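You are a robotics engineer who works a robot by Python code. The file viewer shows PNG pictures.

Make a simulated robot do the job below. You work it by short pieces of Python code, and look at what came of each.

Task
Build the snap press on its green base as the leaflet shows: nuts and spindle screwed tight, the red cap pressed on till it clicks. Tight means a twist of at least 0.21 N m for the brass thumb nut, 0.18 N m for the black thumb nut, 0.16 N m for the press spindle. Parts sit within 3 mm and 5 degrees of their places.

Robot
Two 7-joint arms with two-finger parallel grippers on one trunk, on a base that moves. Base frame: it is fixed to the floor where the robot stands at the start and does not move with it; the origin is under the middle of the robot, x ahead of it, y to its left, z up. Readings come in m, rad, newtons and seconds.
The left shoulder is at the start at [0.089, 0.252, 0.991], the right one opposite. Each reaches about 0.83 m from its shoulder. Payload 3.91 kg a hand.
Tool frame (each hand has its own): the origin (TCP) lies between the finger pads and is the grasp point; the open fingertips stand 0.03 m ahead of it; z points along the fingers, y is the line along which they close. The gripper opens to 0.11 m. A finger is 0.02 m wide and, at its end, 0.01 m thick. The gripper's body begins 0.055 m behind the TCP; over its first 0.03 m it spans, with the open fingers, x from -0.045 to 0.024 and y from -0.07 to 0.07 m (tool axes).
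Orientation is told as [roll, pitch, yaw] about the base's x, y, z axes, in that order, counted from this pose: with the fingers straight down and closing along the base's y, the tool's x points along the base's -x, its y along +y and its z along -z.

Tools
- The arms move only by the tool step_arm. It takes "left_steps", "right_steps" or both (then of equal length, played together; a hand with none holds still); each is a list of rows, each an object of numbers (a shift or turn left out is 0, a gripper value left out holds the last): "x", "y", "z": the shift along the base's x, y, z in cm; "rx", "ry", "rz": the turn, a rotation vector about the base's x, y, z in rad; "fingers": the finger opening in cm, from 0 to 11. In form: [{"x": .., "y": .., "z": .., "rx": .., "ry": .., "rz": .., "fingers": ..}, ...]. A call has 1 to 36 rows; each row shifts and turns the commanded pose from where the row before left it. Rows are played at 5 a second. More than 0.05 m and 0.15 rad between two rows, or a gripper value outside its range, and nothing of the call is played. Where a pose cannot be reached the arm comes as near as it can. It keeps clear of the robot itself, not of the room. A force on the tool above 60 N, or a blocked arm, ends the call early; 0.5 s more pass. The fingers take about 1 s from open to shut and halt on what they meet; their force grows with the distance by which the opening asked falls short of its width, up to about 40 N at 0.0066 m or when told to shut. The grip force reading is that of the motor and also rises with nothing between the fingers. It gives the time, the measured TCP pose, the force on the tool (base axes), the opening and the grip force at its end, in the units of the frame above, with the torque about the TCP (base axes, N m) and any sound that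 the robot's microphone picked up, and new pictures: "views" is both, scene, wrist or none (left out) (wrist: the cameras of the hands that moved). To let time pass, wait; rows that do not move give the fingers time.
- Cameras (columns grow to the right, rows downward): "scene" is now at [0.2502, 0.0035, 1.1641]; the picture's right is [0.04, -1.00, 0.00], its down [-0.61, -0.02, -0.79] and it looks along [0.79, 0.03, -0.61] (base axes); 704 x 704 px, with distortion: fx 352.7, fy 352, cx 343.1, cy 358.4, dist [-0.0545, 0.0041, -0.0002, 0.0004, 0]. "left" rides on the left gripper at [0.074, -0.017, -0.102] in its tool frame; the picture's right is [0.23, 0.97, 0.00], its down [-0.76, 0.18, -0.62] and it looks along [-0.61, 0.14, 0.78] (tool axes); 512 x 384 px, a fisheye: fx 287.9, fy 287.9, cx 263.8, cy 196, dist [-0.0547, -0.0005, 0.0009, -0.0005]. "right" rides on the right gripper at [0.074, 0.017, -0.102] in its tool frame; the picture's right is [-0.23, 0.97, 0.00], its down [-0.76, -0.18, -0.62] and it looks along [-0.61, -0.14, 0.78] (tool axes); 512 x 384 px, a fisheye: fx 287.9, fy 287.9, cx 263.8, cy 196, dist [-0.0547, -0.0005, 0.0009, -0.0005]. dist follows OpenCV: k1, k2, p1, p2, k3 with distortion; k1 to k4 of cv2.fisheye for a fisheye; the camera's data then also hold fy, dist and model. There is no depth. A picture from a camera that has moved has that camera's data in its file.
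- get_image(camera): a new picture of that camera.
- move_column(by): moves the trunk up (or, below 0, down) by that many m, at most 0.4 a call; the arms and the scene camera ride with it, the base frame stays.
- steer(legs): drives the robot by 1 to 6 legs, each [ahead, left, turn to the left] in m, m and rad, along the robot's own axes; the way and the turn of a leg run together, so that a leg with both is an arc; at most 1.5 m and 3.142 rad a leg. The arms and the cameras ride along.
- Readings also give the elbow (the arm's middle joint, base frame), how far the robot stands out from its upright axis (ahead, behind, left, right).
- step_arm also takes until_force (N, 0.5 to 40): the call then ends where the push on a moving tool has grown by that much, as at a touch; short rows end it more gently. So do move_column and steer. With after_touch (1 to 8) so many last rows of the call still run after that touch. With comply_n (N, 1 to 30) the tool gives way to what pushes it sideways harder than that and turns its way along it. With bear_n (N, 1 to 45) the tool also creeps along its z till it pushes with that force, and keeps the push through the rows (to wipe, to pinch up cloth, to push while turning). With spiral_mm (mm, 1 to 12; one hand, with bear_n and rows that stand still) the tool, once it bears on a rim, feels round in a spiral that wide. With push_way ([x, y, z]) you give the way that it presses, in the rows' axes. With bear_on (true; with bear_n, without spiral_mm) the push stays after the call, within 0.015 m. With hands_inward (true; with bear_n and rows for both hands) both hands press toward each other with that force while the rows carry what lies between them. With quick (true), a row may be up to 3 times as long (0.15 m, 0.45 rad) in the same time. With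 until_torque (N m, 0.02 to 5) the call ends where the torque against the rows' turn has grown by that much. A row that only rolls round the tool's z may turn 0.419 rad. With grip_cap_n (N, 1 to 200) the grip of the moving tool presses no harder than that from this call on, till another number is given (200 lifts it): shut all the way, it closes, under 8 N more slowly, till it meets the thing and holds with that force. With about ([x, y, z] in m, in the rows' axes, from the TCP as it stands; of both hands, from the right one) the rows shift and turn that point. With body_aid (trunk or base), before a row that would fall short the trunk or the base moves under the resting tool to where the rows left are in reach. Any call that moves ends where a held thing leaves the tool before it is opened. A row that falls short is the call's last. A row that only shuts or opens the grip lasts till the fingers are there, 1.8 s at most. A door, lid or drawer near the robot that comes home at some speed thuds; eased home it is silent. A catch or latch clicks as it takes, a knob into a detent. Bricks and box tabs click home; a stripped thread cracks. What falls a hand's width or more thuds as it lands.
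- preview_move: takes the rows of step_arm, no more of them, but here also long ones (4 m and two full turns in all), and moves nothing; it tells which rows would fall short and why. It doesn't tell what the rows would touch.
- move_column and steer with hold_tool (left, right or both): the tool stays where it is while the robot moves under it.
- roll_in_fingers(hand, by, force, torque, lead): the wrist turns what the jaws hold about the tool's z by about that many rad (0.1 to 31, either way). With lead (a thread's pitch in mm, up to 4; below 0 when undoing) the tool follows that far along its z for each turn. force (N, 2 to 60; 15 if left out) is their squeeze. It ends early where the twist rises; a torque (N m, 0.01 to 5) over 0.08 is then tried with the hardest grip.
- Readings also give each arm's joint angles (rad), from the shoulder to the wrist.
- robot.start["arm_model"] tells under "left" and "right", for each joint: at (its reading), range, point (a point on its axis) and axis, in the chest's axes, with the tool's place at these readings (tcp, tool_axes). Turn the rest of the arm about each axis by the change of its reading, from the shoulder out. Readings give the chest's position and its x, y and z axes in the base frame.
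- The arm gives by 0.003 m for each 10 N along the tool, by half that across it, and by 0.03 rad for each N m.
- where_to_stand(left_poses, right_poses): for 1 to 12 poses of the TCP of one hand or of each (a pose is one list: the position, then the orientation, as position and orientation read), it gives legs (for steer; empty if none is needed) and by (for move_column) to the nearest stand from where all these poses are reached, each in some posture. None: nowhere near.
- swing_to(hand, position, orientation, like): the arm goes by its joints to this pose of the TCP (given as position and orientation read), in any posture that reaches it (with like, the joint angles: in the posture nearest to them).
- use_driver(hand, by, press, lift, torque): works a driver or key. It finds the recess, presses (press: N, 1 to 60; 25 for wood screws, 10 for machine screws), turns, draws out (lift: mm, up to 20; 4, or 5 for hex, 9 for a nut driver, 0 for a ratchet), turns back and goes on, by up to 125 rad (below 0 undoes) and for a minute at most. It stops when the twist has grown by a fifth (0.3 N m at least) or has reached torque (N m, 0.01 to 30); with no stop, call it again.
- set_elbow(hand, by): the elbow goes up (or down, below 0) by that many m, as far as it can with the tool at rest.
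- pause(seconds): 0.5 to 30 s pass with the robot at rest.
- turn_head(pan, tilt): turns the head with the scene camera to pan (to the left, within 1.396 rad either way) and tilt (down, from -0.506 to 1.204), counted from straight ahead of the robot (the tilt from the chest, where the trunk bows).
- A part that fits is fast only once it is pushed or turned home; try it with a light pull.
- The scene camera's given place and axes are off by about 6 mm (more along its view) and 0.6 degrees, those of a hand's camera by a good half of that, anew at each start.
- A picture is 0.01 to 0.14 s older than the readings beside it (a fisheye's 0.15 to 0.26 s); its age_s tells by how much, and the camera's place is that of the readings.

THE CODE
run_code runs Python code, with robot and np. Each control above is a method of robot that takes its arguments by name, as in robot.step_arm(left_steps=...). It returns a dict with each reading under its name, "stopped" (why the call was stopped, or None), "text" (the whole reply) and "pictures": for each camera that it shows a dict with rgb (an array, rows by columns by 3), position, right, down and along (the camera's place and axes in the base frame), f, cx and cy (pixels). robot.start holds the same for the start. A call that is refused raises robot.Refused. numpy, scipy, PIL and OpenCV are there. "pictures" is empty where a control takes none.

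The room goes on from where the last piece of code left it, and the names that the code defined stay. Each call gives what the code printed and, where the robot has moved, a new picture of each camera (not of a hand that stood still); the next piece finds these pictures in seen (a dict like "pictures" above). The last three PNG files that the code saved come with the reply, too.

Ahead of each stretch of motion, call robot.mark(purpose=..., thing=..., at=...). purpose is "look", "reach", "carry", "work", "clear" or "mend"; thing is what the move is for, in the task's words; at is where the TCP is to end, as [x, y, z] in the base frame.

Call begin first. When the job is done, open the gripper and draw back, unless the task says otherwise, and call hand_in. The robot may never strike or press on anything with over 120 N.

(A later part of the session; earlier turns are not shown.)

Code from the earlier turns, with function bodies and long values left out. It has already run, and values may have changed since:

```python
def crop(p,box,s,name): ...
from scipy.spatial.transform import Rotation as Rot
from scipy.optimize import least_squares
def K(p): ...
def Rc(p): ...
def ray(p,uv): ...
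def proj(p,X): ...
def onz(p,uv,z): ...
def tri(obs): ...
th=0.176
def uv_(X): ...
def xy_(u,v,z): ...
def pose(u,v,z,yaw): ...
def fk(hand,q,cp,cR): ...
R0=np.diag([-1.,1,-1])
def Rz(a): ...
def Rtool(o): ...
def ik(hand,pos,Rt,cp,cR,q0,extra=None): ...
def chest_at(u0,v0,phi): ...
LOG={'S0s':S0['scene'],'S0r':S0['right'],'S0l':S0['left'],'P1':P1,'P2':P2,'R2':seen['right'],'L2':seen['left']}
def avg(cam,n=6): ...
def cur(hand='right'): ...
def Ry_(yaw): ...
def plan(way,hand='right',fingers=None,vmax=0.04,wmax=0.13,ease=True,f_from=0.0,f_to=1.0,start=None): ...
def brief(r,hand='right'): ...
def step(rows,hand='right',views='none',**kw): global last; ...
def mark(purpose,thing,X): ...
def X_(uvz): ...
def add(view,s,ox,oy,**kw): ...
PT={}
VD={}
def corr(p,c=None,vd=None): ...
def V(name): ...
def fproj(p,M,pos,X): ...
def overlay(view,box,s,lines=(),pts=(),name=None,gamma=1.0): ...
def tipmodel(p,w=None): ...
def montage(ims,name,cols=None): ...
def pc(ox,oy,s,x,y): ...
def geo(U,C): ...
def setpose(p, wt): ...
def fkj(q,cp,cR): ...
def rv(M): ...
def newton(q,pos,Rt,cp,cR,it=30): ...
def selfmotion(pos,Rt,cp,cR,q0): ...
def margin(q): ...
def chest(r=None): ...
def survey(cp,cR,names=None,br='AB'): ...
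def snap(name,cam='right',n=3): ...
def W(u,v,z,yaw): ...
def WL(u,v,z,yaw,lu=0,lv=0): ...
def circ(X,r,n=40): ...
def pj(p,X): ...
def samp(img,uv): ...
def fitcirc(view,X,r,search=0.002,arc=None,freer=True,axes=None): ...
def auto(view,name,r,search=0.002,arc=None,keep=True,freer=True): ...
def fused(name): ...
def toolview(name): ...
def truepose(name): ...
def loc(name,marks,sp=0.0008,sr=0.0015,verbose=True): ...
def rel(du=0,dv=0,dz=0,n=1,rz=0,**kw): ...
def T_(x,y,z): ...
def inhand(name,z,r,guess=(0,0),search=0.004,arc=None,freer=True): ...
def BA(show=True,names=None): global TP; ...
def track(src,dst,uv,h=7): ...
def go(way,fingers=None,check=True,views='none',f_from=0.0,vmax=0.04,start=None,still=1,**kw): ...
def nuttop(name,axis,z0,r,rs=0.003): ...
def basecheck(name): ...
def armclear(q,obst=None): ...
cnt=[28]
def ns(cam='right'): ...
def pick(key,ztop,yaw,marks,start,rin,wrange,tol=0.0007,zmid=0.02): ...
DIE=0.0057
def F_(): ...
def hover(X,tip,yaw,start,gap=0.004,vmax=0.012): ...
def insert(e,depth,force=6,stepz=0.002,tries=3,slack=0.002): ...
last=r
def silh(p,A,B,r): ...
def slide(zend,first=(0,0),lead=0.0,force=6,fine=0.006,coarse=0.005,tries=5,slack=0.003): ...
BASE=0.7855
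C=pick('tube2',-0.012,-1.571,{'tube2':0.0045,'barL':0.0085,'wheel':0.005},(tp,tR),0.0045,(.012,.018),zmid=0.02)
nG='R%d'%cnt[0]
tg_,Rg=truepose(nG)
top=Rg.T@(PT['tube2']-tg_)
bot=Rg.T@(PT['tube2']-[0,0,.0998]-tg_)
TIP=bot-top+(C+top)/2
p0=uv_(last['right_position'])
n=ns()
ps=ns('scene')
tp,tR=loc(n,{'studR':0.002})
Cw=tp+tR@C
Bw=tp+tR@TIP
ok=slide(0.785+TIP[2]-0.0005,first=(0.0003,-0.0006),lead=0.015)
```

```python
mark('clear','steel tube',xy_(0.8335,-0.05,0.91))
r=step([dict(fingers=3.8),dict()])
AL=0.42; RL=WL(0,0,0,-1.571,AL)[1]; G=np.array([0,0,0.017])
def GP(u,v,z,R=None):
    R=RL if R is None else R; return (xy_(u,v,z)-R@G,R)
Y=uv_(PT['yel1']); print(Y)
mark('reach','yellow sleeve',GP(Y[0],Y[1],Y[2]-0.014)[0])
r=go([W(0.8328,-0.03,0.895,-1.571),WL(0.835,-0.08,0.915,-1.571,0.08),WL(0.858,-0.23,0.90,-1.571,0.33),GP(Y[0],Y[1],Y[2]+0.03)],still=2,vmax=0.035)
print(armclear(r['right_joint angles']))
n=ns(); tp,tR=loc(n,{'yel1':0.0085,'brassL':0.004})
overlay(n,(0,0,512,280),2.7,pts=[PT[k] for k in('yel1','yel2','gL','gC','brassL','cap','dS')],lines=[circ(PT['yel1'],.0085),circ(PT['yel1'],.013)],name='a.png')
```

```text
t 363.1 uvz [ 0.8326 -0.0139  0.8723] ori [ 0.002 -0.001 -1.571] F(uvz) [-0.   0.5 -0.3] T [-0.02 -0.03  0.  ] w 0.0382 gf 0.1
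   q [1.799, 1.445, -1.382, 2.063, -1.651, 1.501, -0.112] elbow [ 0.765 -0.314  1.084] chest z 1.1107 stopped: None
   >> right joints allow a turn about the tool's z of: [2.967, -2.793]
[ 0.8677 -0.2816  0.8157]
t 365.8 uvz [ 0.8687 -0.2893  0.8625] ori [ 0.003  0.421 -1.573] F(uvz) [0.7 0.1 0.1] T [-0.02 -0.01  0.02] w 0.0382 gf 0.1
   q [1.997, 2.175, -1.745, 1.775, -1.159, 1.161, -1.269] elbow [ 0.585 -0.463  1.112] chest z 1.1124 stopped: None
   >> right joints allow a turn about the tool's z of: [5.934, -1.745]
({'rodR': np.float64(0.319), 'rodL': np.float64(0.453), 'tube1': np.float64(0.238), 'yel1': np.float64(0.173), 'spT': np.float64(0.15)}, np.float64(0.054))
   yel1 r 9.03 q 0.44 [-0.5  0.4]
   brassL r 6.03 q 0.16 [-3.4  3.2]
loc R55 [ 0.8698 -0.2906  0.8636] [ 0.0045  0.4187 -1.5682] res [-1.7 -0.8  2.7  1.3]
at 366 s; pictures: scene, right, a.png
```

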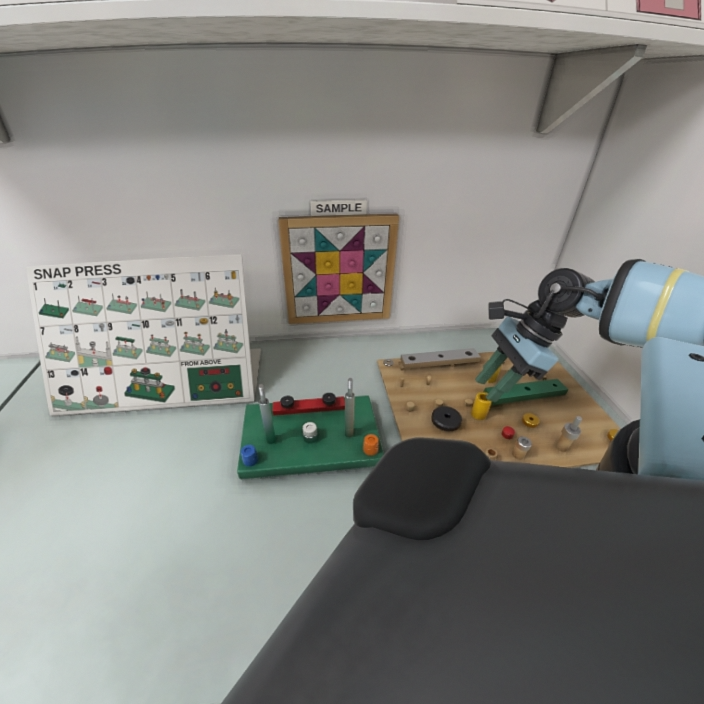

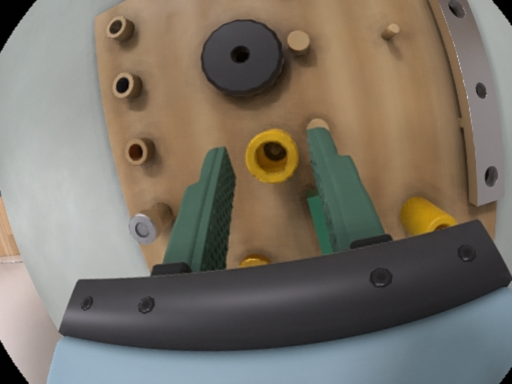

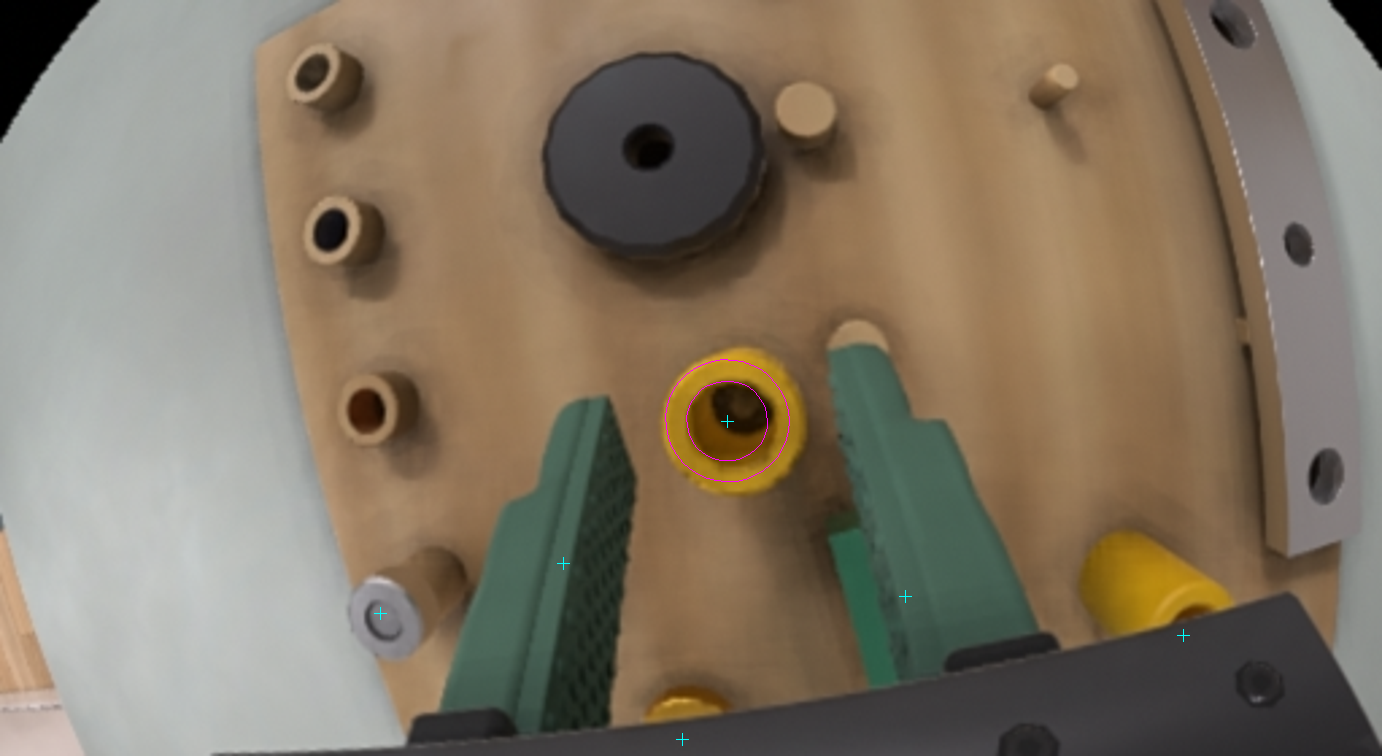

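```python
VD[n]=np.zeros(6)
auto(n,'yel1',0.009);auto(n,'wheel',0.0055);auto(n,'dS',DIE);auto(n,'barC',0.0063);auto(n,'barR',0.0085)
d=BA(show=['yel1','yel2','wheel','dS','barL','barC','barR','rodR','rodL'])
tp,tR=truepose(n)
def pickY(key,marks,start):
    Y=uv_(PT[key])
    go([GP(Y[0],Y[1],Y[2]+0.005),GP(Y[0],Y[1],Y[2]-0.014)],start=start,vmax=0.015,until_force=6)
    if last['stopped']: raise RuntimeError('touched')
    n=ns(); tp,tR=loc(n,marks); e=uv_(PT[key]-[0,0,.014]-(tp+tR@G)); print('trim',(e*1000).round(1))
    r=step((rel(*e)+[dict()] if np.abs(e).max()>0.001 else [])+[dict(fingers=0.0)])
    n=ns(); tp,tR=loc(n,{k:v for k,v in marks.items() if k!=key})
    C,rr,q=fitcirc(n,PT[key],0.009,0.003); print('sleeve top',uv_(C),rr,q)
    top=tR.T@(C-tp); ax=tR.T@np.array([0,0,-1.]); ax[1]=0; print('in tool',top*1000,ax)
    return top,ax/np.linalg.norm(ax)
top,ax=pickY('yel1',{'yel1':0.009,'wheel':0.0055,'barC':0.0063},(tp,tR))
```

```text
R55 yel1 [ 0.8672 -0.2813  0.8157] r 9.04 mm q 0.44 shift [-0.5  0.4]
R55 wheel [ 0.8585 -0.2095  0.782 ] r 6.30 mm q 0.49 shift [-0.5  0.8]
R55 dS [ 0.7635 -0.3141  0.8035] r 6.15 mm q 0.37 shift [-0.9 -0.7]
R55 barC [ 1.0412 -0.2574  0.7877] r 6.31 mm q 0.50 shift [1.4 1.4]
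R55 barR [ 1.0436 -0.3282  0.7877] r 8.53 mm q 0.46 shift [1.3 1.1]
scene [ 3.5 -1.5 -3.1 -1.   9.   0.7] +- [0.6 0.8 0.8 1.2 1.1 1.1]
right [-3.3 -1.6  9.4  1.3  6.8 -1.4] +- [0.2 0.5 0.7 1.1 1.  0.9]
rms {'P1': 0.31, 'P3': 0.48, 'P4': 0.4, 'P6': 0.46, 'R10': 0.18, 'R11': 0.14, 'R12': 0.39, 'R15': 0.44, 'R2': 0.45, 'R21': 0.2, 'R22': 0.5, 'R28': 0.45, 'R3': 0.62, 'R31': 0.36, 'R37': 0.12, 'R45': 0.14, 'R5': 0.51, 'R55': 0.22, 'R6': 0.36, 'R7': 0.3, 'R8': 0.26, 'R9': 0.47, 'S0s': 0.31}
TP [  9.5095  29.3922   0.7003  23.1639  25.1427  45.9092 -64.2637]
rodR    [ 0.8335 -0.0151  0.9189] sd [0.4 0.4 0.9] maxres 1.7 R2
rodL    [0.8332 0.1248 0.919 ] sd [0.5 0.4 0.9] maxres 0.9 R5
dS      [ 0.7644 -0.3136  0.8037] sd [0.4 0.4 0.9] maxres 0.5 R6
wheel   [ 0.8589 -0.2102  0.7824] sd [0.3 0.4 0.9] maxres 0.7 R6
yel1    [ 0.8675 -0.2814  0.8161] sd [0.4 0.4 0.9] maxres 1.4 R5
yel2    [ 0.971  -0.3526  0.8161] sd [0.6 0.6 0.9] maxres 0.7 R3
barL    [ 1.0375 -0.1885  0.7884] sd [0.7 0.5 1. ] maxres 0.2 R6
barC    [ 1.0395 -0.2583  0.7884] sd [0.7 0.5 1. ] maxres 0.3 R6
barR    [ 1.0419 -0.3285  0.7885] sd [1.  0.6 1. ] maxres 0.4 R6
t 368.0 uvz [ 0.8696 -0.286   0.8178] ori [-0.004  0.419 -1.569] F(uvz) [-0.7 -0.9 -0.2] T [-0.04 -0.   -0.02] w 0.0382 gf 0.1
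   q [2.005, 2.124, -1.881, 1.735, -1.15, 1.047, -1.321] elbow [ 0.599 -0.461  1.106] chest z 1.1124 stopped: None
   >> right joints allow a turn about the tool's z of: [5.934, -1.745]
   yel1 r 8.92 q 0.43 [1.1 1.2]
   wheel r 6.34 q 0.52 [1.3 0.4]
   barC r 3.30 q 0.36 [-3.   2.3]
loc R56 [ 0.8685 -0.2875  0.8197] [-0.0035  0.4187 -1.5707] res [-0.2 -0.7 -0.6  0.2  1.2  1.2]
trim [-0.9 -0.9 -2.1]
t 368.9 uvz [ 0.8673 -0.2884  0.8156] ori [-0.002  0.419 -1.569] F(uvz) [ 0.3  0.4 -0.3] T [-0.01  0.   -0.02] w 0.0285 gf 40.0
   q [2.005, 2.126, -1.888, 1.737, -1.15, 1.04, -1.326] elbow [ 0.598 -0.462  1.105] chest z 1.1124 stopped: None
   >> right joints allow a turn about the tool's z of: [5.934, -1.745]
   wheel r 6.36 q 0.52 [ 0.1 -0.7]
   barC r 6.37 q 0.05 [-0.5  2.4]
loc R57 [ 0.8676 -0.2894  0.8167] [-0.0028  0.4194 -1.5724] res [-0.3 -1.3 -0.3  1.7]
sleeve top [ 0.8672 -0.2833  0.8161] 0.008740519323087831 0.42750617742334107
in tool [ 5.307  -0.3339  3.0654] [-0.4073  0.      0.9133]
at 369 s; pictures: scene, right
```

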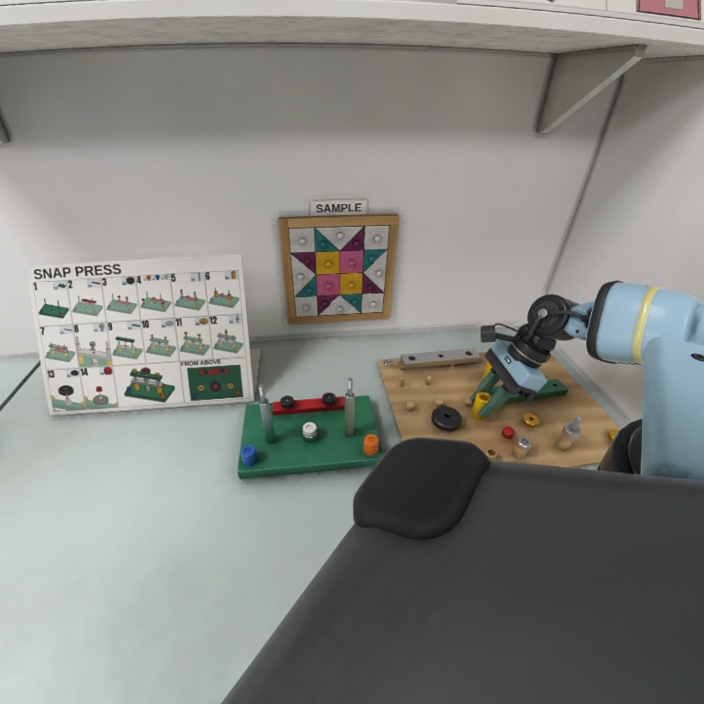

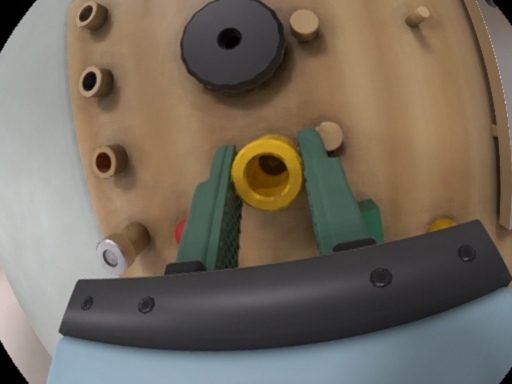

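```python
def loc(name,marks,sp=0.0008,sr=0.0015,verbose=True):
    VD[name]=np.zeros(6); o={}
    for k,v in marks.items():
        if np.ndim(v)==0:
            uv=pj(V(name),PT[k])[0]
            if not(8<uv[0]<504 and 6<uv[1]<272-max(0,uv[0]-250)*0.2): print('  ',k,'out of view'); continue
            C,rr,q=fitcirc(name,PT[k],v,0.0025); bad=q<0.2 or abs(rr-v)>max(0.0006,0.15*v) or np.linalg.norm(C-PT[k])>0.0042
            if not bad: o[k]=pj(V(name),C)[0]
            if verbose: print('  ',k,'r %.2f q %.2f'%(rr*1000,q),(uv_(C-PT[k])*1000).round(1)[:2],'DROPPED' if bad else '')
        else: o[k]=np.array(v,float)
    res=[]
    if o:
        X=np.array([PT[k] for k in o]);uv=np.array(list(o.values()))
        f=lambda x: np.r_[((pj(corr(LOG[name],None,x),X)-uv)/0.5).ravel(),x[:3]/sp,x[3:]/sr]
        s=least_squares(f,np.zeros(6),x_scale=0.001); VD[name]=s.x; res=(s.fun[:-6]*0.5).round(1)
    tp,tR=truepose(name)
    print('loc',name,uv_(tp),(Rot.from_matrix(tR@R0.T).as_euler('xyz')-[0,0,th]).round(4),'res',res)
    return tp,tR
PT['fO']=PT['sO']+[0,0,.0125];PT['fB']=xy_(0.7951,0.1577,PT['sB'][2]+.0125);PT['fC']=PT['sC']+[0,0,.0125]
mark('carry','yellow sleeve',GP(0.8332,0.1248,0.821)[0])
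r=go([GP(0.8672,-0.283,0.84),GP(0.868,-0.24,0.90),GP(0.872,-0.08,0.972),GP(0.85,0.08,0.982),GP(0.8332,0.1248,0.968)],still=2,vmax=0.035)
print(armclear(r['right_joint angles']))
n=ns(); ps=ns('scene'); tp,tR=loc(n,{'studL':0.002,'studR':0.002,'fB':DIE})
Cw=tp+tR@top; Bw=tp+tR@(top+ax*0.05); print('top',uv_(Cw),'bottom',uv_(Bw),'rod',uv_(PT['rodL']))
montage([overlay(n,(220,120,320,220),8,lines=[circ(Cw,.009),circ(Bw,.009),circ(PT['rodL'],.003)]),overlay(ps,(235,345,295,415),11,lines=[circ(Bw,.015)]+silh(V(ps),Cw,Bw,.015)+silh(V(ps),PT['rodL'],PT['rodLb'],.004))],'a.png')
```

```text
t 372.9 uvz [0.8341 0.1177 0.9844] ori [-0.002  0.419 -1.569] F(uvz) [ 0.6  0.3 -0.3] T [-0.   -0.01 -0.04] w 0.0285 gf 39.9
   q [1.951, 1.258, -1.223, 1.962, -1.513, 1.365, -0.033] elbow [ 0.796 -0.264  1.092] chest z 1.1099 stopped: None
   >> right joints allow a turn about the tool's z of: [2.967, -2.967]
({'rodR': np.float64(0.161), 'rodL': np.float64(0.2), 'tube1': np.float64(0.234), 'yel1': np.float64(0.209), 'spT': np.float64(0.219)}, np.float64(0.262))
   studL r 1.91 q 0.51 [0.8 0.5] 
   studR r 0.00 q 0.33 [2.7 0.2] DROPPED
   fB r 6.37 q 0.30 [0.1 0.8] 
loc R58 [0.8337 0.117  0.9844] [-0.0019  0.4183 -1.5689] res [-0.3  0.   0.3  0.2]
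top [0.8334 0.1231 0.9837] bottom [0.8333 0.1231 0.9337] rod [0.8332 0.1248 0.919 ]
at 373 s; pictures: scene, right, a.png
```

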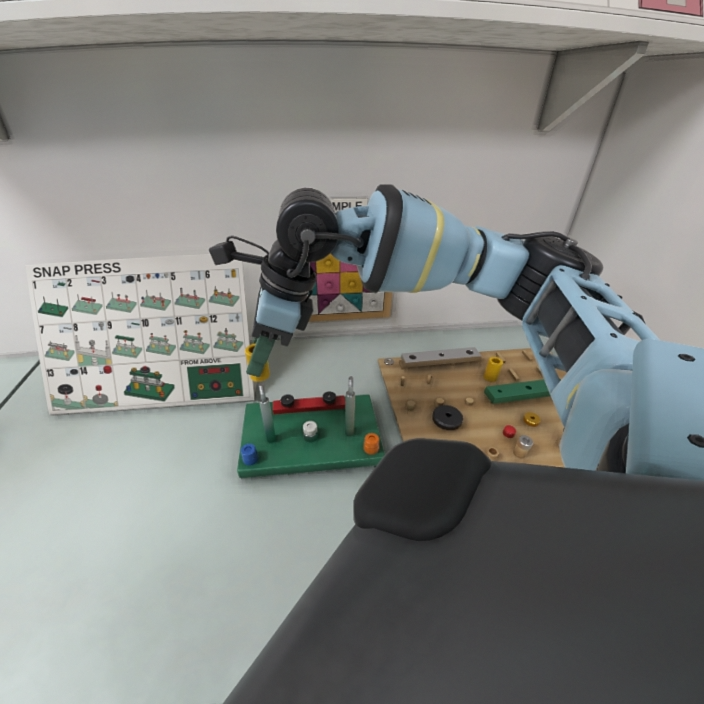

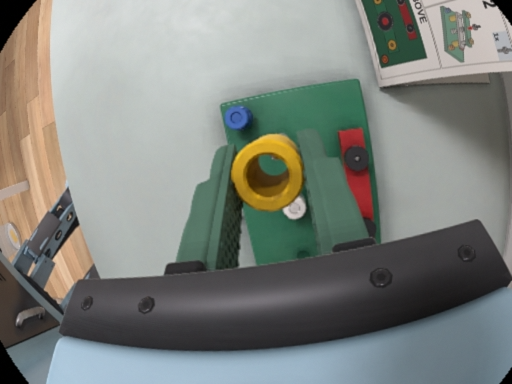

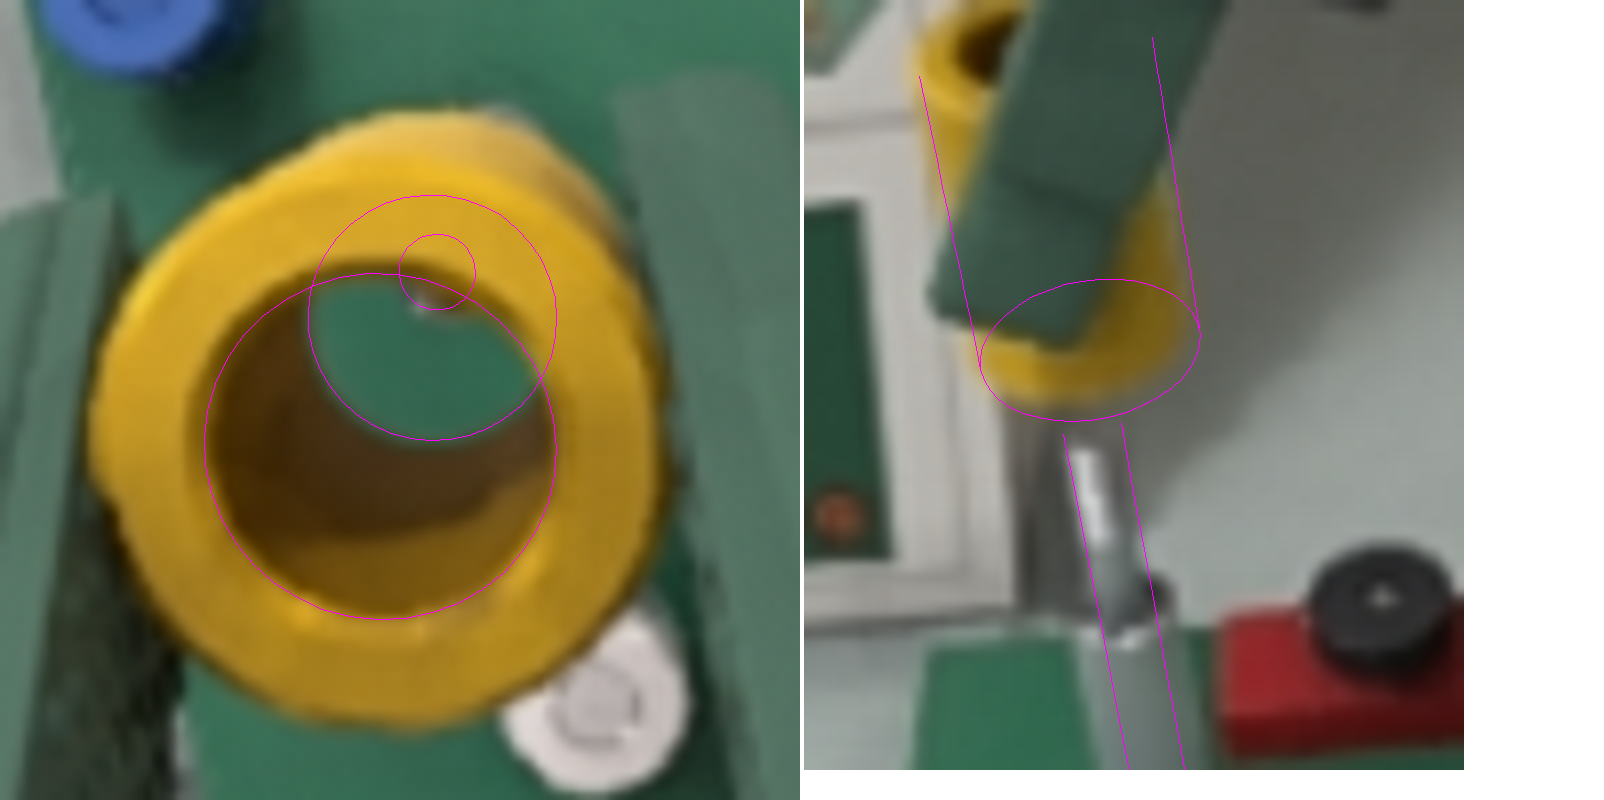

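```python
ok=slide(0.835,first=(-0.0001,0.0014),lead=0.0); print(ok,armclear(last['right_joint angles']))
```

```text
t 380.0 uvz [0.8323 0.1193 0.8345] ori [-0.002  0.419 -1.569] F(uvz) [-0.4 -2.   4. ] T [-0.03  0.02  0.01] w 0.0285 gf 40.3
   q [1.672, 1.243, -1.365, 1.93, -1.738, 1.021, -0.054] elbow [ 0.79  -0.257  1.052] chest z 1.1116 stopped: None
   >> right joints allow a turn about the tool's z of: [2.967, -2.967]
   above the seat by -0.5 mm
True ({'rodR': np.float64(0.039), 'rodL': np.float64(0.067), 'tube1': np.float64(0.16), 'yel1': np.float64(0.172), 'spT': np.float64(0.185)}, np.float64(0.26))
at 380 s; pictures: scene, right
```

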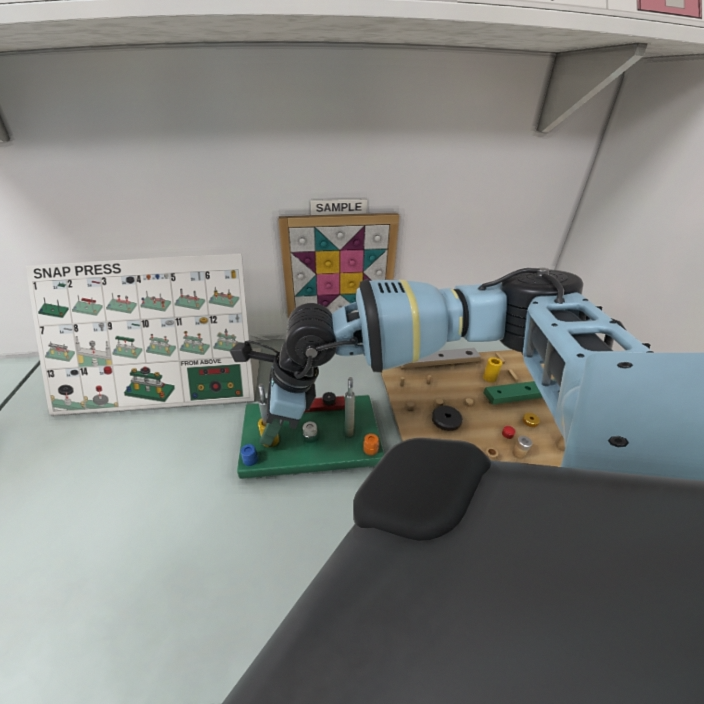

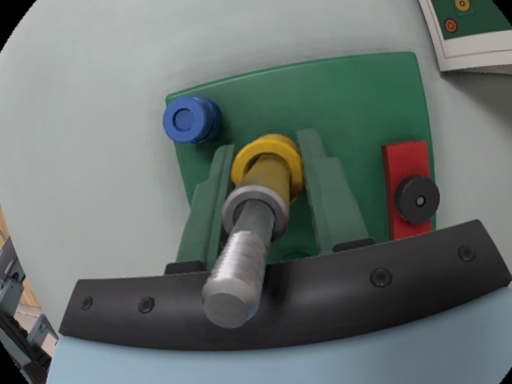

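```python
mark('clear','yellow sleeve',GP(0.84,0.085,0.93)[0])
r=step([dict(fingers=3.8),dict()])
Y=uv_(PT['yel2'])
mark('reach','yellow sleeve',GP(Y[0],Y[1],Y[2]-0.014)[0])
r=go([GP(0.8328,0.116,0.865),GP(0.836,0.09,0.925),GP(0.895,0.0,0.95),GP(0.955,-0.27,0.90),GP(Y[0],Y[1],Y[2]+0.03)],still=2,vmax=0.04)
print(armclear(r['right_joint angles']))
n=ns(); mk={'yel2':0.009,'gC':0.0063,'gL':0.0042,'barR':0.0085,'barC':0.0063}; tp,tR=loc(n,mk)
overlay(n,(0,0,512,280),2.7,pts=[PT[k] for k in mk],lines=[circ(PT['yel2'],.009)],name='a.png')
```

```text
t 381.1 uvz [0.8324 0.1194 0.8345] ori [-0.002  0.419 -1.569] F(uvz) [-0.6  0.  -0.5] T [-0.06  0.02  0.02] w 0.0377 gf 0.1
   q [1.672, 1.243, -1.365, 1.932, -1.737, 1.023, -0.054] elbow [ 0.79  -0.257  1.052] chest z 1.1115 stopped: None
   >> right joints allow a turn about the tool's z of: [2.967, -2.967]
t 385.2 uvz [ 0.9698 -0.3612  0.8602] ori [-0.002  0.42  -1.575] F(uvz) [-1.1 -0.4 -0.3] T [ 0.01  0.02 -0.05] w 0.0377 gf 0.0
   q [1.89, 1.878, -1.733, 1.11, -0.918, 1.299, -1.651] elbow [ 0.674 -0.421  1.112] chest z 1.1134 stopped: None
   >> right joints allow a turn about the tool's z of: [4.887, -1.396]
({'rodR': np.float64(0.347), 'rodL': np.float64(0.431), 'tube1': np.float64(0.277), 'yel1': np.float64(0.218), 'spT': np.float64(0.182)}, np.float64(0.085))
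   yel2 r 9.04 q 0.45 [-1.5  1.8] 
   gC r 5.18 q 0.21 [ 2.6 -3.3] DROPPED
   gL r 4.31 q 0.58 [-0.6  3. ] 
   barR r 8.43 q 0.59 [-1.   1.8] 
   barC out of view
loc R60 [ 0.9718 -0.3632  0.86  ] [-0.0015  0.4192 -1.5734] res [ 0.6 -0.5 -0.2  1.3 -0.2 -0.2]
at 385 s; pictures: scene, right, a.png
```

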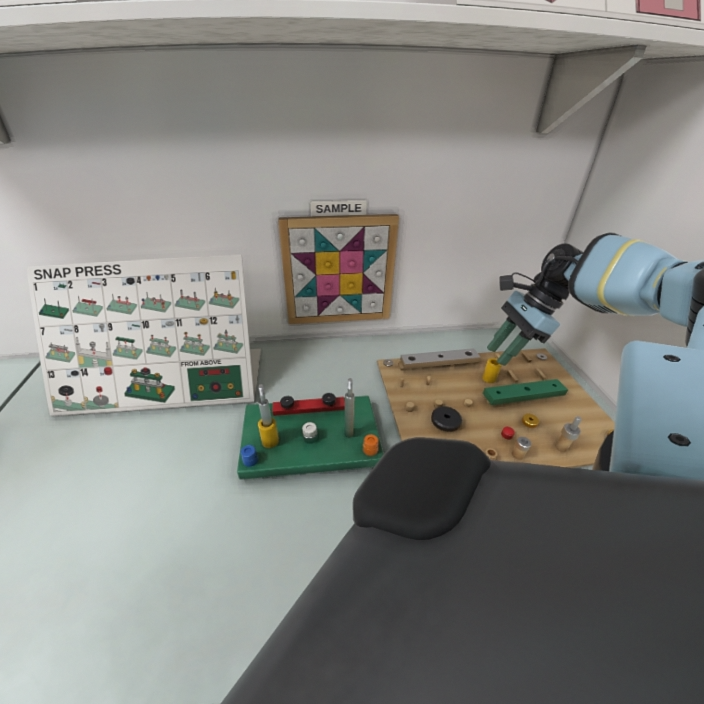

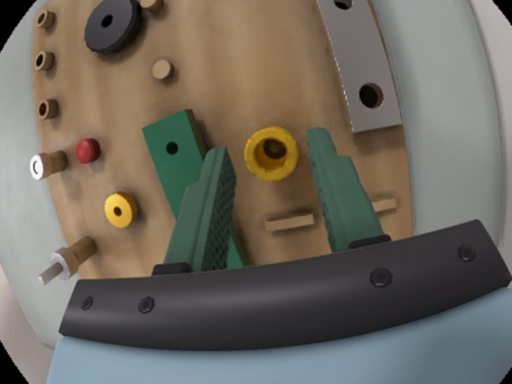

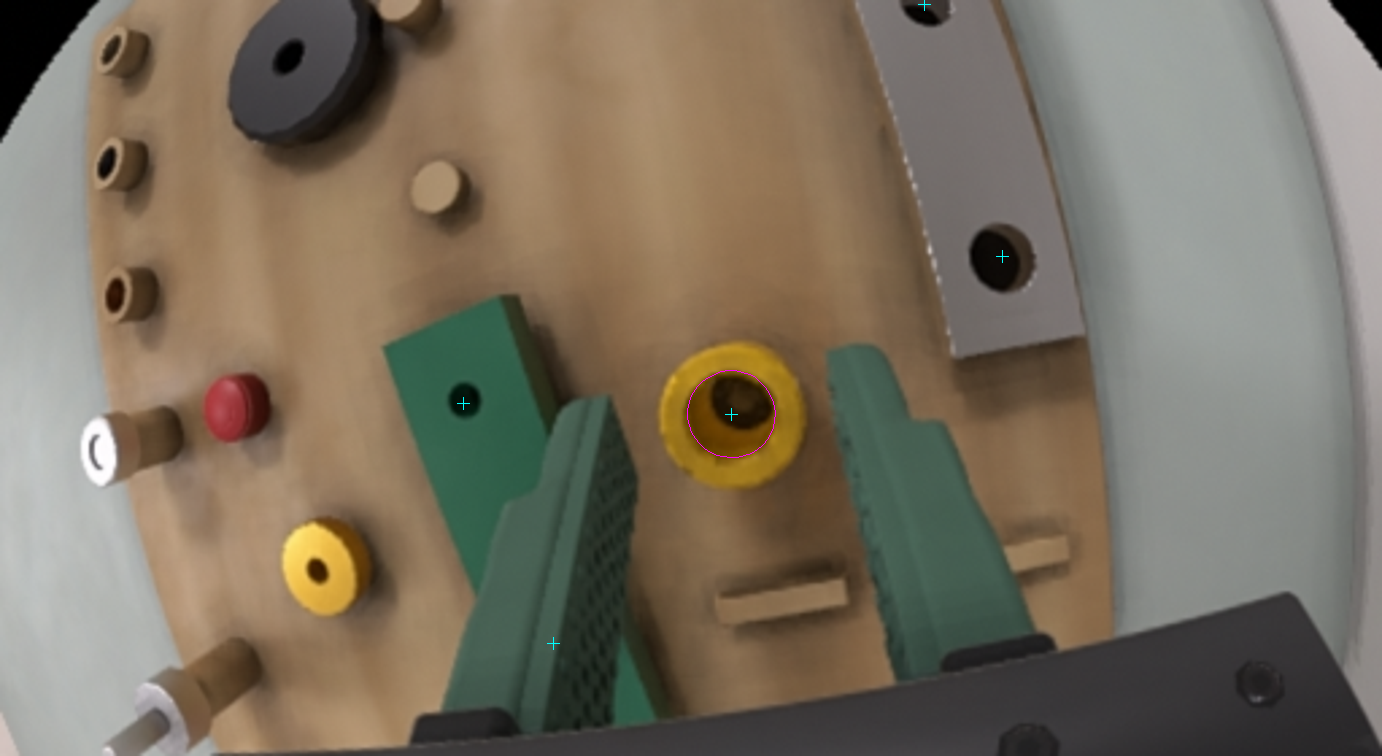

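```python
auto(n,'gL',0.0042);auto(n,'yel2',0.009);auto(n,'barR',0.0085);auto(n,'brassL',0.004);auto(n,'wheel',0.006); n60=n
top,ax=pickY('yel2',{'yel2':0.009,'gL':0.0042,'barR':0.0085,'brassL':0.004},(tp,tR))
assert 0.026<last['right_width']<0.031
mark('carry','yellow sleeve',GP(0.8335,-0.0151,0.821)[0])
r=go([GP(Y[0],Y[1],0.84),GP(0.955,-0.30,0.90),GP(0.89,-0.13,0.968),GP(0.845,-0.04,0.978),GP(0.8335,-0.0151,0.966)],still=2,vmax=0.035)
print(armclear(r['right_joint angles']))
n=ns(); ps=ns('scene'); tp,tR=loc(n,{'studL':0.002,'studR':0.002,'fC':DIE,'fO':DIE})
Cw=tp+tR@top; Bw=tp+tR@(top+ax*0.05); print('top',uv_(Cw),'bottom',uv_(Bw),'rod',uv_(PT['rodR']))
montage([overlay(n,(220,120,320,220),8,lines=[circ(Cw,.009),circ(Bw,.009),circ(PT['rodR'],.003)]),overlay(ps,(320,335,380,405),11,lines=[circ(Bw,.015)]+silh(V(ps),Cw,Bw,.015)+silh(V(ps),PT['rodR'],PT['rodRb'],.004))],'a.png')
```

```text
R60 gL [ 0.9022 -0.3368  0.7881] r 4.31 mm q 0.58 shift [0.4 0.8]
R60 yel2 [ 0.9706 -0.3528  0.8161] r 9.04 mm q 0.45 shift [-0.4 -0.2]
R60 barR [ 1.042  -0.3287  0.7885] r 8.43 mm q 0.59 shift [ 0.1 -0.1]
R60 brassL [ 0.8334 -0.3743  0.7807] r 3.83 mm q 0.68 shift [ 0.3 -0.8]
R60 wheel [ 0.8598 -0.2117  0.7824] r 5.29 mm q 0.61 shift [ 0.9 -1.5]
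t 387.3 uvz [ 0.97   -0.3558  0.8184] ori [-0.002  0.42  -1.577] F(uvz) [-0.1  0.5 -0.1] T [0.01 0.02 0.  ] w 0.0377 gf 0.1
   q [1.89, 1.829, -1.883, 1.086, -0.819, 1.183, -1.719] elbow [ 0.684 -0.411  1.105] chest z 1.1134 stopped: None
   >> right joints allow a turn about the tool's z of: [4.887, -1.396]
   yel2 r 9.05 q 0.42 [-0.7  0.7] 
   gL r 4.37 q 0.59 [0.3 1.6] 
   barR r 8.47 q 0.58 [-0.3  0.4] 
   brassL r 3.92 q 0.68 [0.9 0.5] 
loc R61 [ 0.9711 -0.3568  0.8179] [-0.0027  0.4193 -1.5754] res [ 0.9 -0.3 -0.1  1.5 -0.5 -0.4 -0.7 -0.6]
trim [-0.  -2.7 -0.3]
t 388.3 uvz [ 0.9701 -0.3564  0.8175] ori [-0.002  0.42  -1.577] F(uvz) [-0.  -0.8  0.2] T [ 0.02 -0.01  0.  ] w 0.0288 gf 39.9
   q [1.89, 1.829, -1.885, 1.084, -0.817, 1.185, -1.721] elbow [ 0.684 -0.411  1.105] chest z 1.1134 stopped: None
   >> right joints allow a turn about the tool's z of: [4.887, -1.396]
   gL r 4.44 q 0.59 [-1.2  2.1] 
   barR r 8.52 q 0.59 [-0.7  1. ] 
   brassL r 3.90 q 0.67 [-1.1  0.8] 
loc R62 [ 0.9708 -0.3578  0.8167] [-0.0004  0.4194 -1.5751] res [ 0.6  1.2  0.  -0.5 -0.4 -0.7]
sleeve top [ 0.9703 -0.3527  0.8161] 0.009084631367410032 0.4276677415960675
in tool [ 4.3942 -0.484   2.6462] [-0.4072  0.      0.9133]
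t 391.8 uvz [ 0.8328 -0.0229  0.9799] ori [-0.003  0.421 -1.567] F(uvz) [-0.6 -1.1 -0.8] T [ 0.02  0.01 -0.02] w 0.0289 gf 39.8
   q [1.751, 1.716, -1.098, 2.135, -1.326, 1.262, -0.314] elbow [ 0.719 -0.381  1.12 ] chest z 1.1118 stopped: None
   >> right joints allow a turn about the tool's z of: [3.316, -2.618]
({'rodR': np.float64(0.196), 'rodL': np.float64(0.271), 'tube1': np.float64(0.258), 'yel1': np.float64(0.272), 'spT': np.float64(0.214)}, np.float64(0.136))
   studL r 1.97 q 0.57 [-0.3  1.5] 
   studR r 1.96 q 0.52 [-0.4  0.9] 
   fC r 6.10 q 0.34 [-0.2  0.9] 
   fO r 4.91 q 0.24 [ 2.4 -0.1] 
loc R63 [ 0.8328 -0.0235  0.9802] [-0.0019  0.4205 -1.5688] res [ 0.6  0.6  0.7 -0.   0.5  0.1 -1.9 -0.4]
top [ 0.8323 -0.0185  0.9796] bottom [ 0.8322 -0.0184  0.9296] rod [ 0.8335 -0.0151  0.9189]
at 392 s; pictures: scene, right, a.png
```

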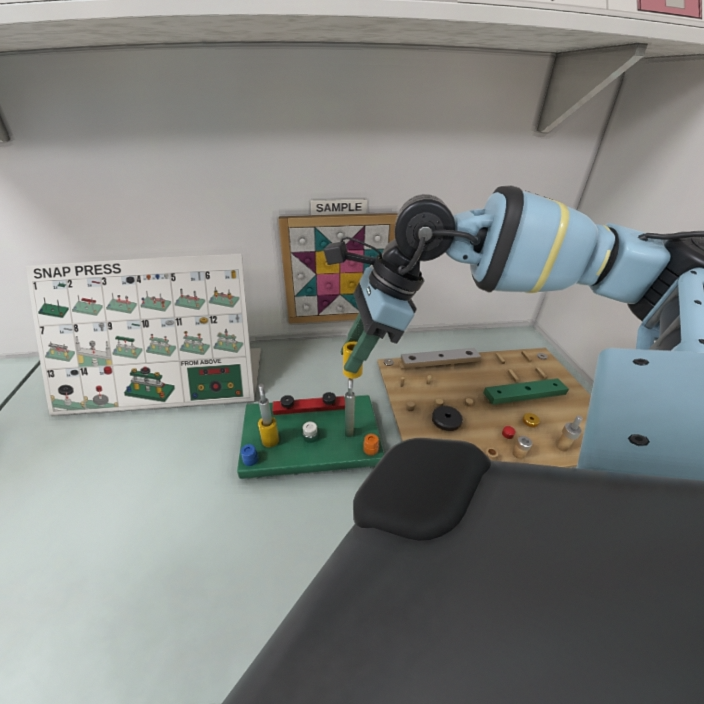

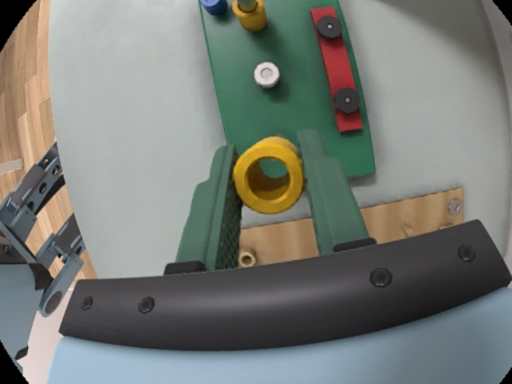

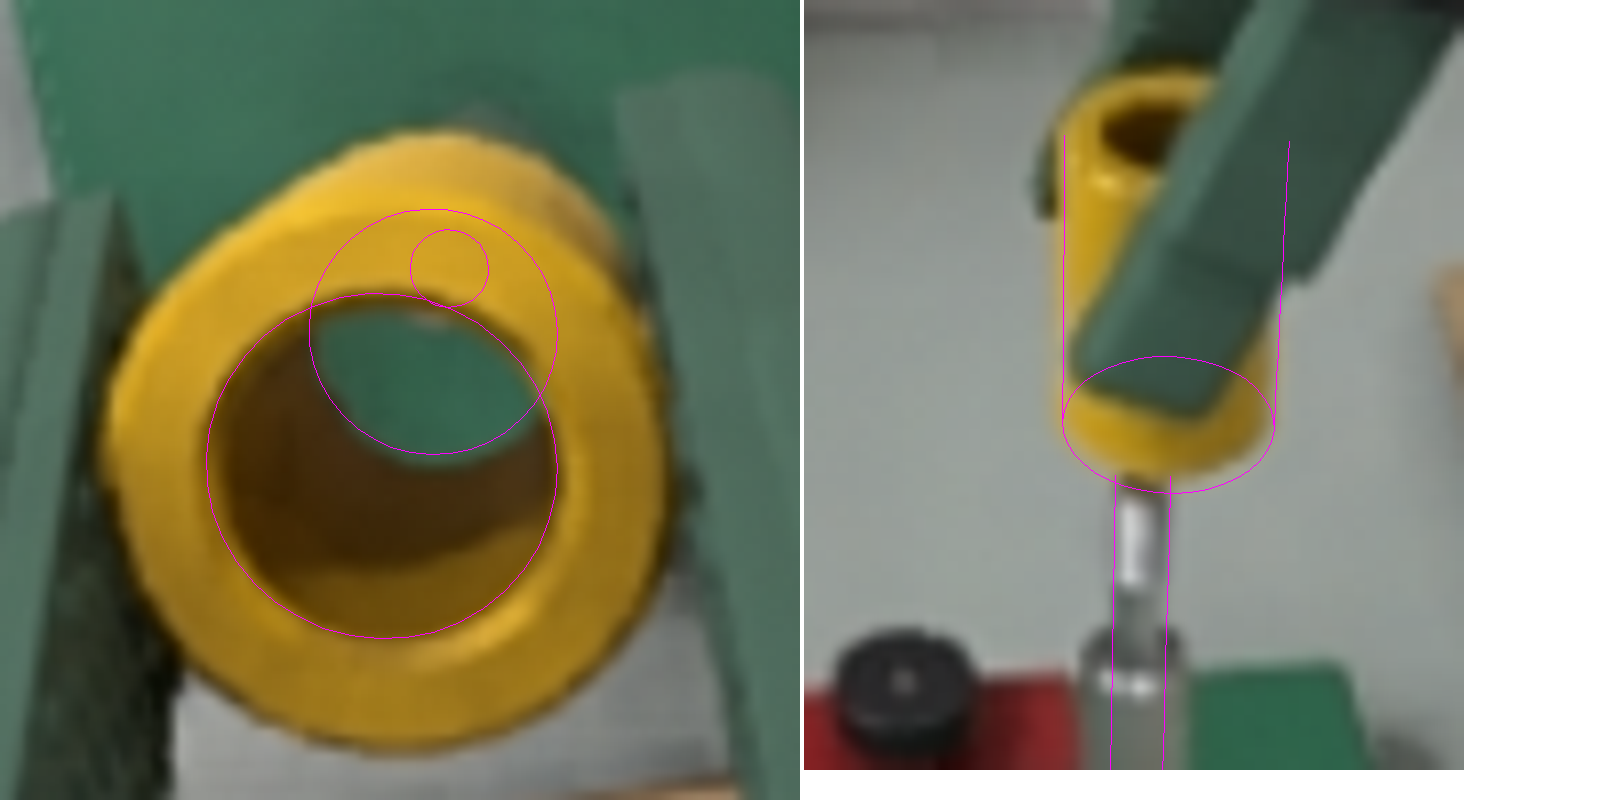

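```python
ok=slide(0.8335,first=(0.0005,0.003),lead=0.0); print(ok,armclear(last['right_joint angles']))
```

```text
t 399.1 uvz [ 0.8331 -0.0207  0.8342] ori [ 0.008  0.42  -1.564] F(uvz) [-0.4 -0.   1. ] T [-0.02  0.02 -0.03] w 0.0289 gf 39.7
   q [1.494, 1.663, -1.321, 2.103, -1.564, 0.846, -0.34] elbow [ 0.729 -0.371  1.108] chest z 1.1118 stopped: stopped in row 33 (right hand): the force on the tool changed by as much as was asked; the commanded pose now lies on the row's line, as far along as the tool got
   >> right joints allow a turn about the tool's z of: [3.316, -2.618]
   >> stopped in row 33 (right hand): the force on the tool changed by as much as was asked; the commanded pose now lies on the row's line, as far along as the tool got
   above the seat by 0.7 mm
True ({'rodR': np.float64(0.068), 'rodL': np.float64(0.186), 'tube1': np.float64(0.146), 'yel1': np.float64(0.178), 'spT': np.float64(0.2)}, np.float64(0.149))
at 399 s; pictures: scene, right
```

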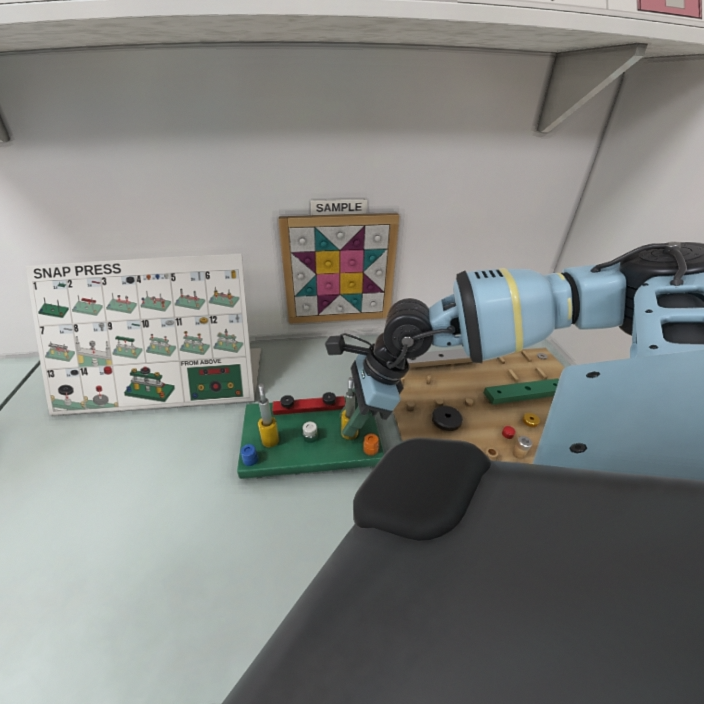

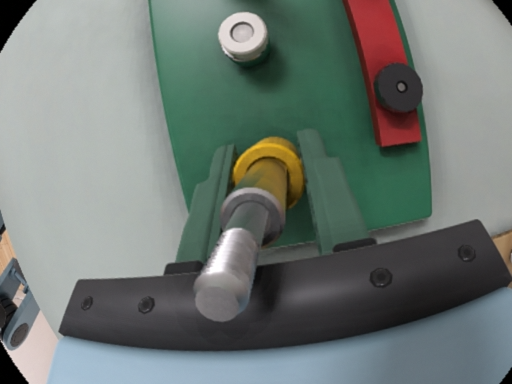

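```python
mark('clear','yellow sleeve',GP(0.836,-0.05,0.90)[0])
r=step([dict(fingers=3.8),dict()])
Bc=uv_(PT['barC']); dB_=uv_(PT['barL']-PT['barR']); yawB=np.arctan2(dB_[1],dB_[0])-np.pi; print(Bc,yawB)
mark('reach','grey bar',xy_(Bc[0],Bc[1],Bc[2]+0.016))
r=go([GP(0.8333,-0.025,0.855),GP(0.838,-0.065,0.89),WL(0.92,-0.15,0.90,-1.56,0.25),WL(1.02,-0.24,0.875,yawB,0.04),W(Bc[0],Bc[1],0.845,yawB)],fingers=4.4,f_from=0.4,still=2,vmax=0.035)
n=ns(); mk={'barL':0.0085,'barC':0.0063,'barR':0.0085,'wheel':0.0055,'gL':0.0042}; tp,tR=loc(n,mk)
overlay(n,(0,0,512,280),2.7,pts=[PT[k] for k in mk],name='a.png')
```

```text
t 399.6 uvz [ 0.8331 -0.0207  0.8342] ori [ 0.008  0.42  -1.564] F(uvz) [ 0.1  0.7 -0.8] T [-0.04  0.01  0.01] w 0.0381 gf 0.0
   q [1.494, 1.663, -1.321, 2.103, -1.564, 0.846, -0.34] elbow [ 0.729 -0.371  1.108] chest z 1.1118 stopped: None
   >> right joints allow a turn about the tool's z of: [3.316, -2.618]
[ 1.0395 -0.2583  0.7884] -1.5399079731590903
t 402.9 uvz [ 1.0403 -0.2563  0.8466] ori [-0.005  0.005 -1.54 ] F(uvz) [-0.8 -1.1 -0.2] T [ 0.03 -0.02 -0.01] w 0.044 gf 0.2
   q [1.435, 1.55, -1.122, 1.112, -1.485, 1.384, -1.21] elbow [ 0.749 -0.344  1.091] chest z 1.1114 stopped: None
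   >> right joints allow a turn about the tool's z of: [4.189, -1.745]
   barL r 8.51 q 0.62 [0.2 0.6] 
   barC r 6.29 q 0.51 [ 0.3 -0. ] 
   barR r 8.44 q 0.46 [-0.  -0.1] 
   wheel r 4.85 q 0.54 [ 0.9 -0.1] 
   gL r 3.86 q 0.52 [-1.2 -0.7] 
loc R65 [ 1.04   -0.2567  0.8456] [-0.0037  0.0055 -1.54  ] res [ 0.1  0.5 -0.2 -0.2  0.3 -0.  -0.9  0.   0.5 -0.5]
at 403 s; pictures: scene, right, a.png
```

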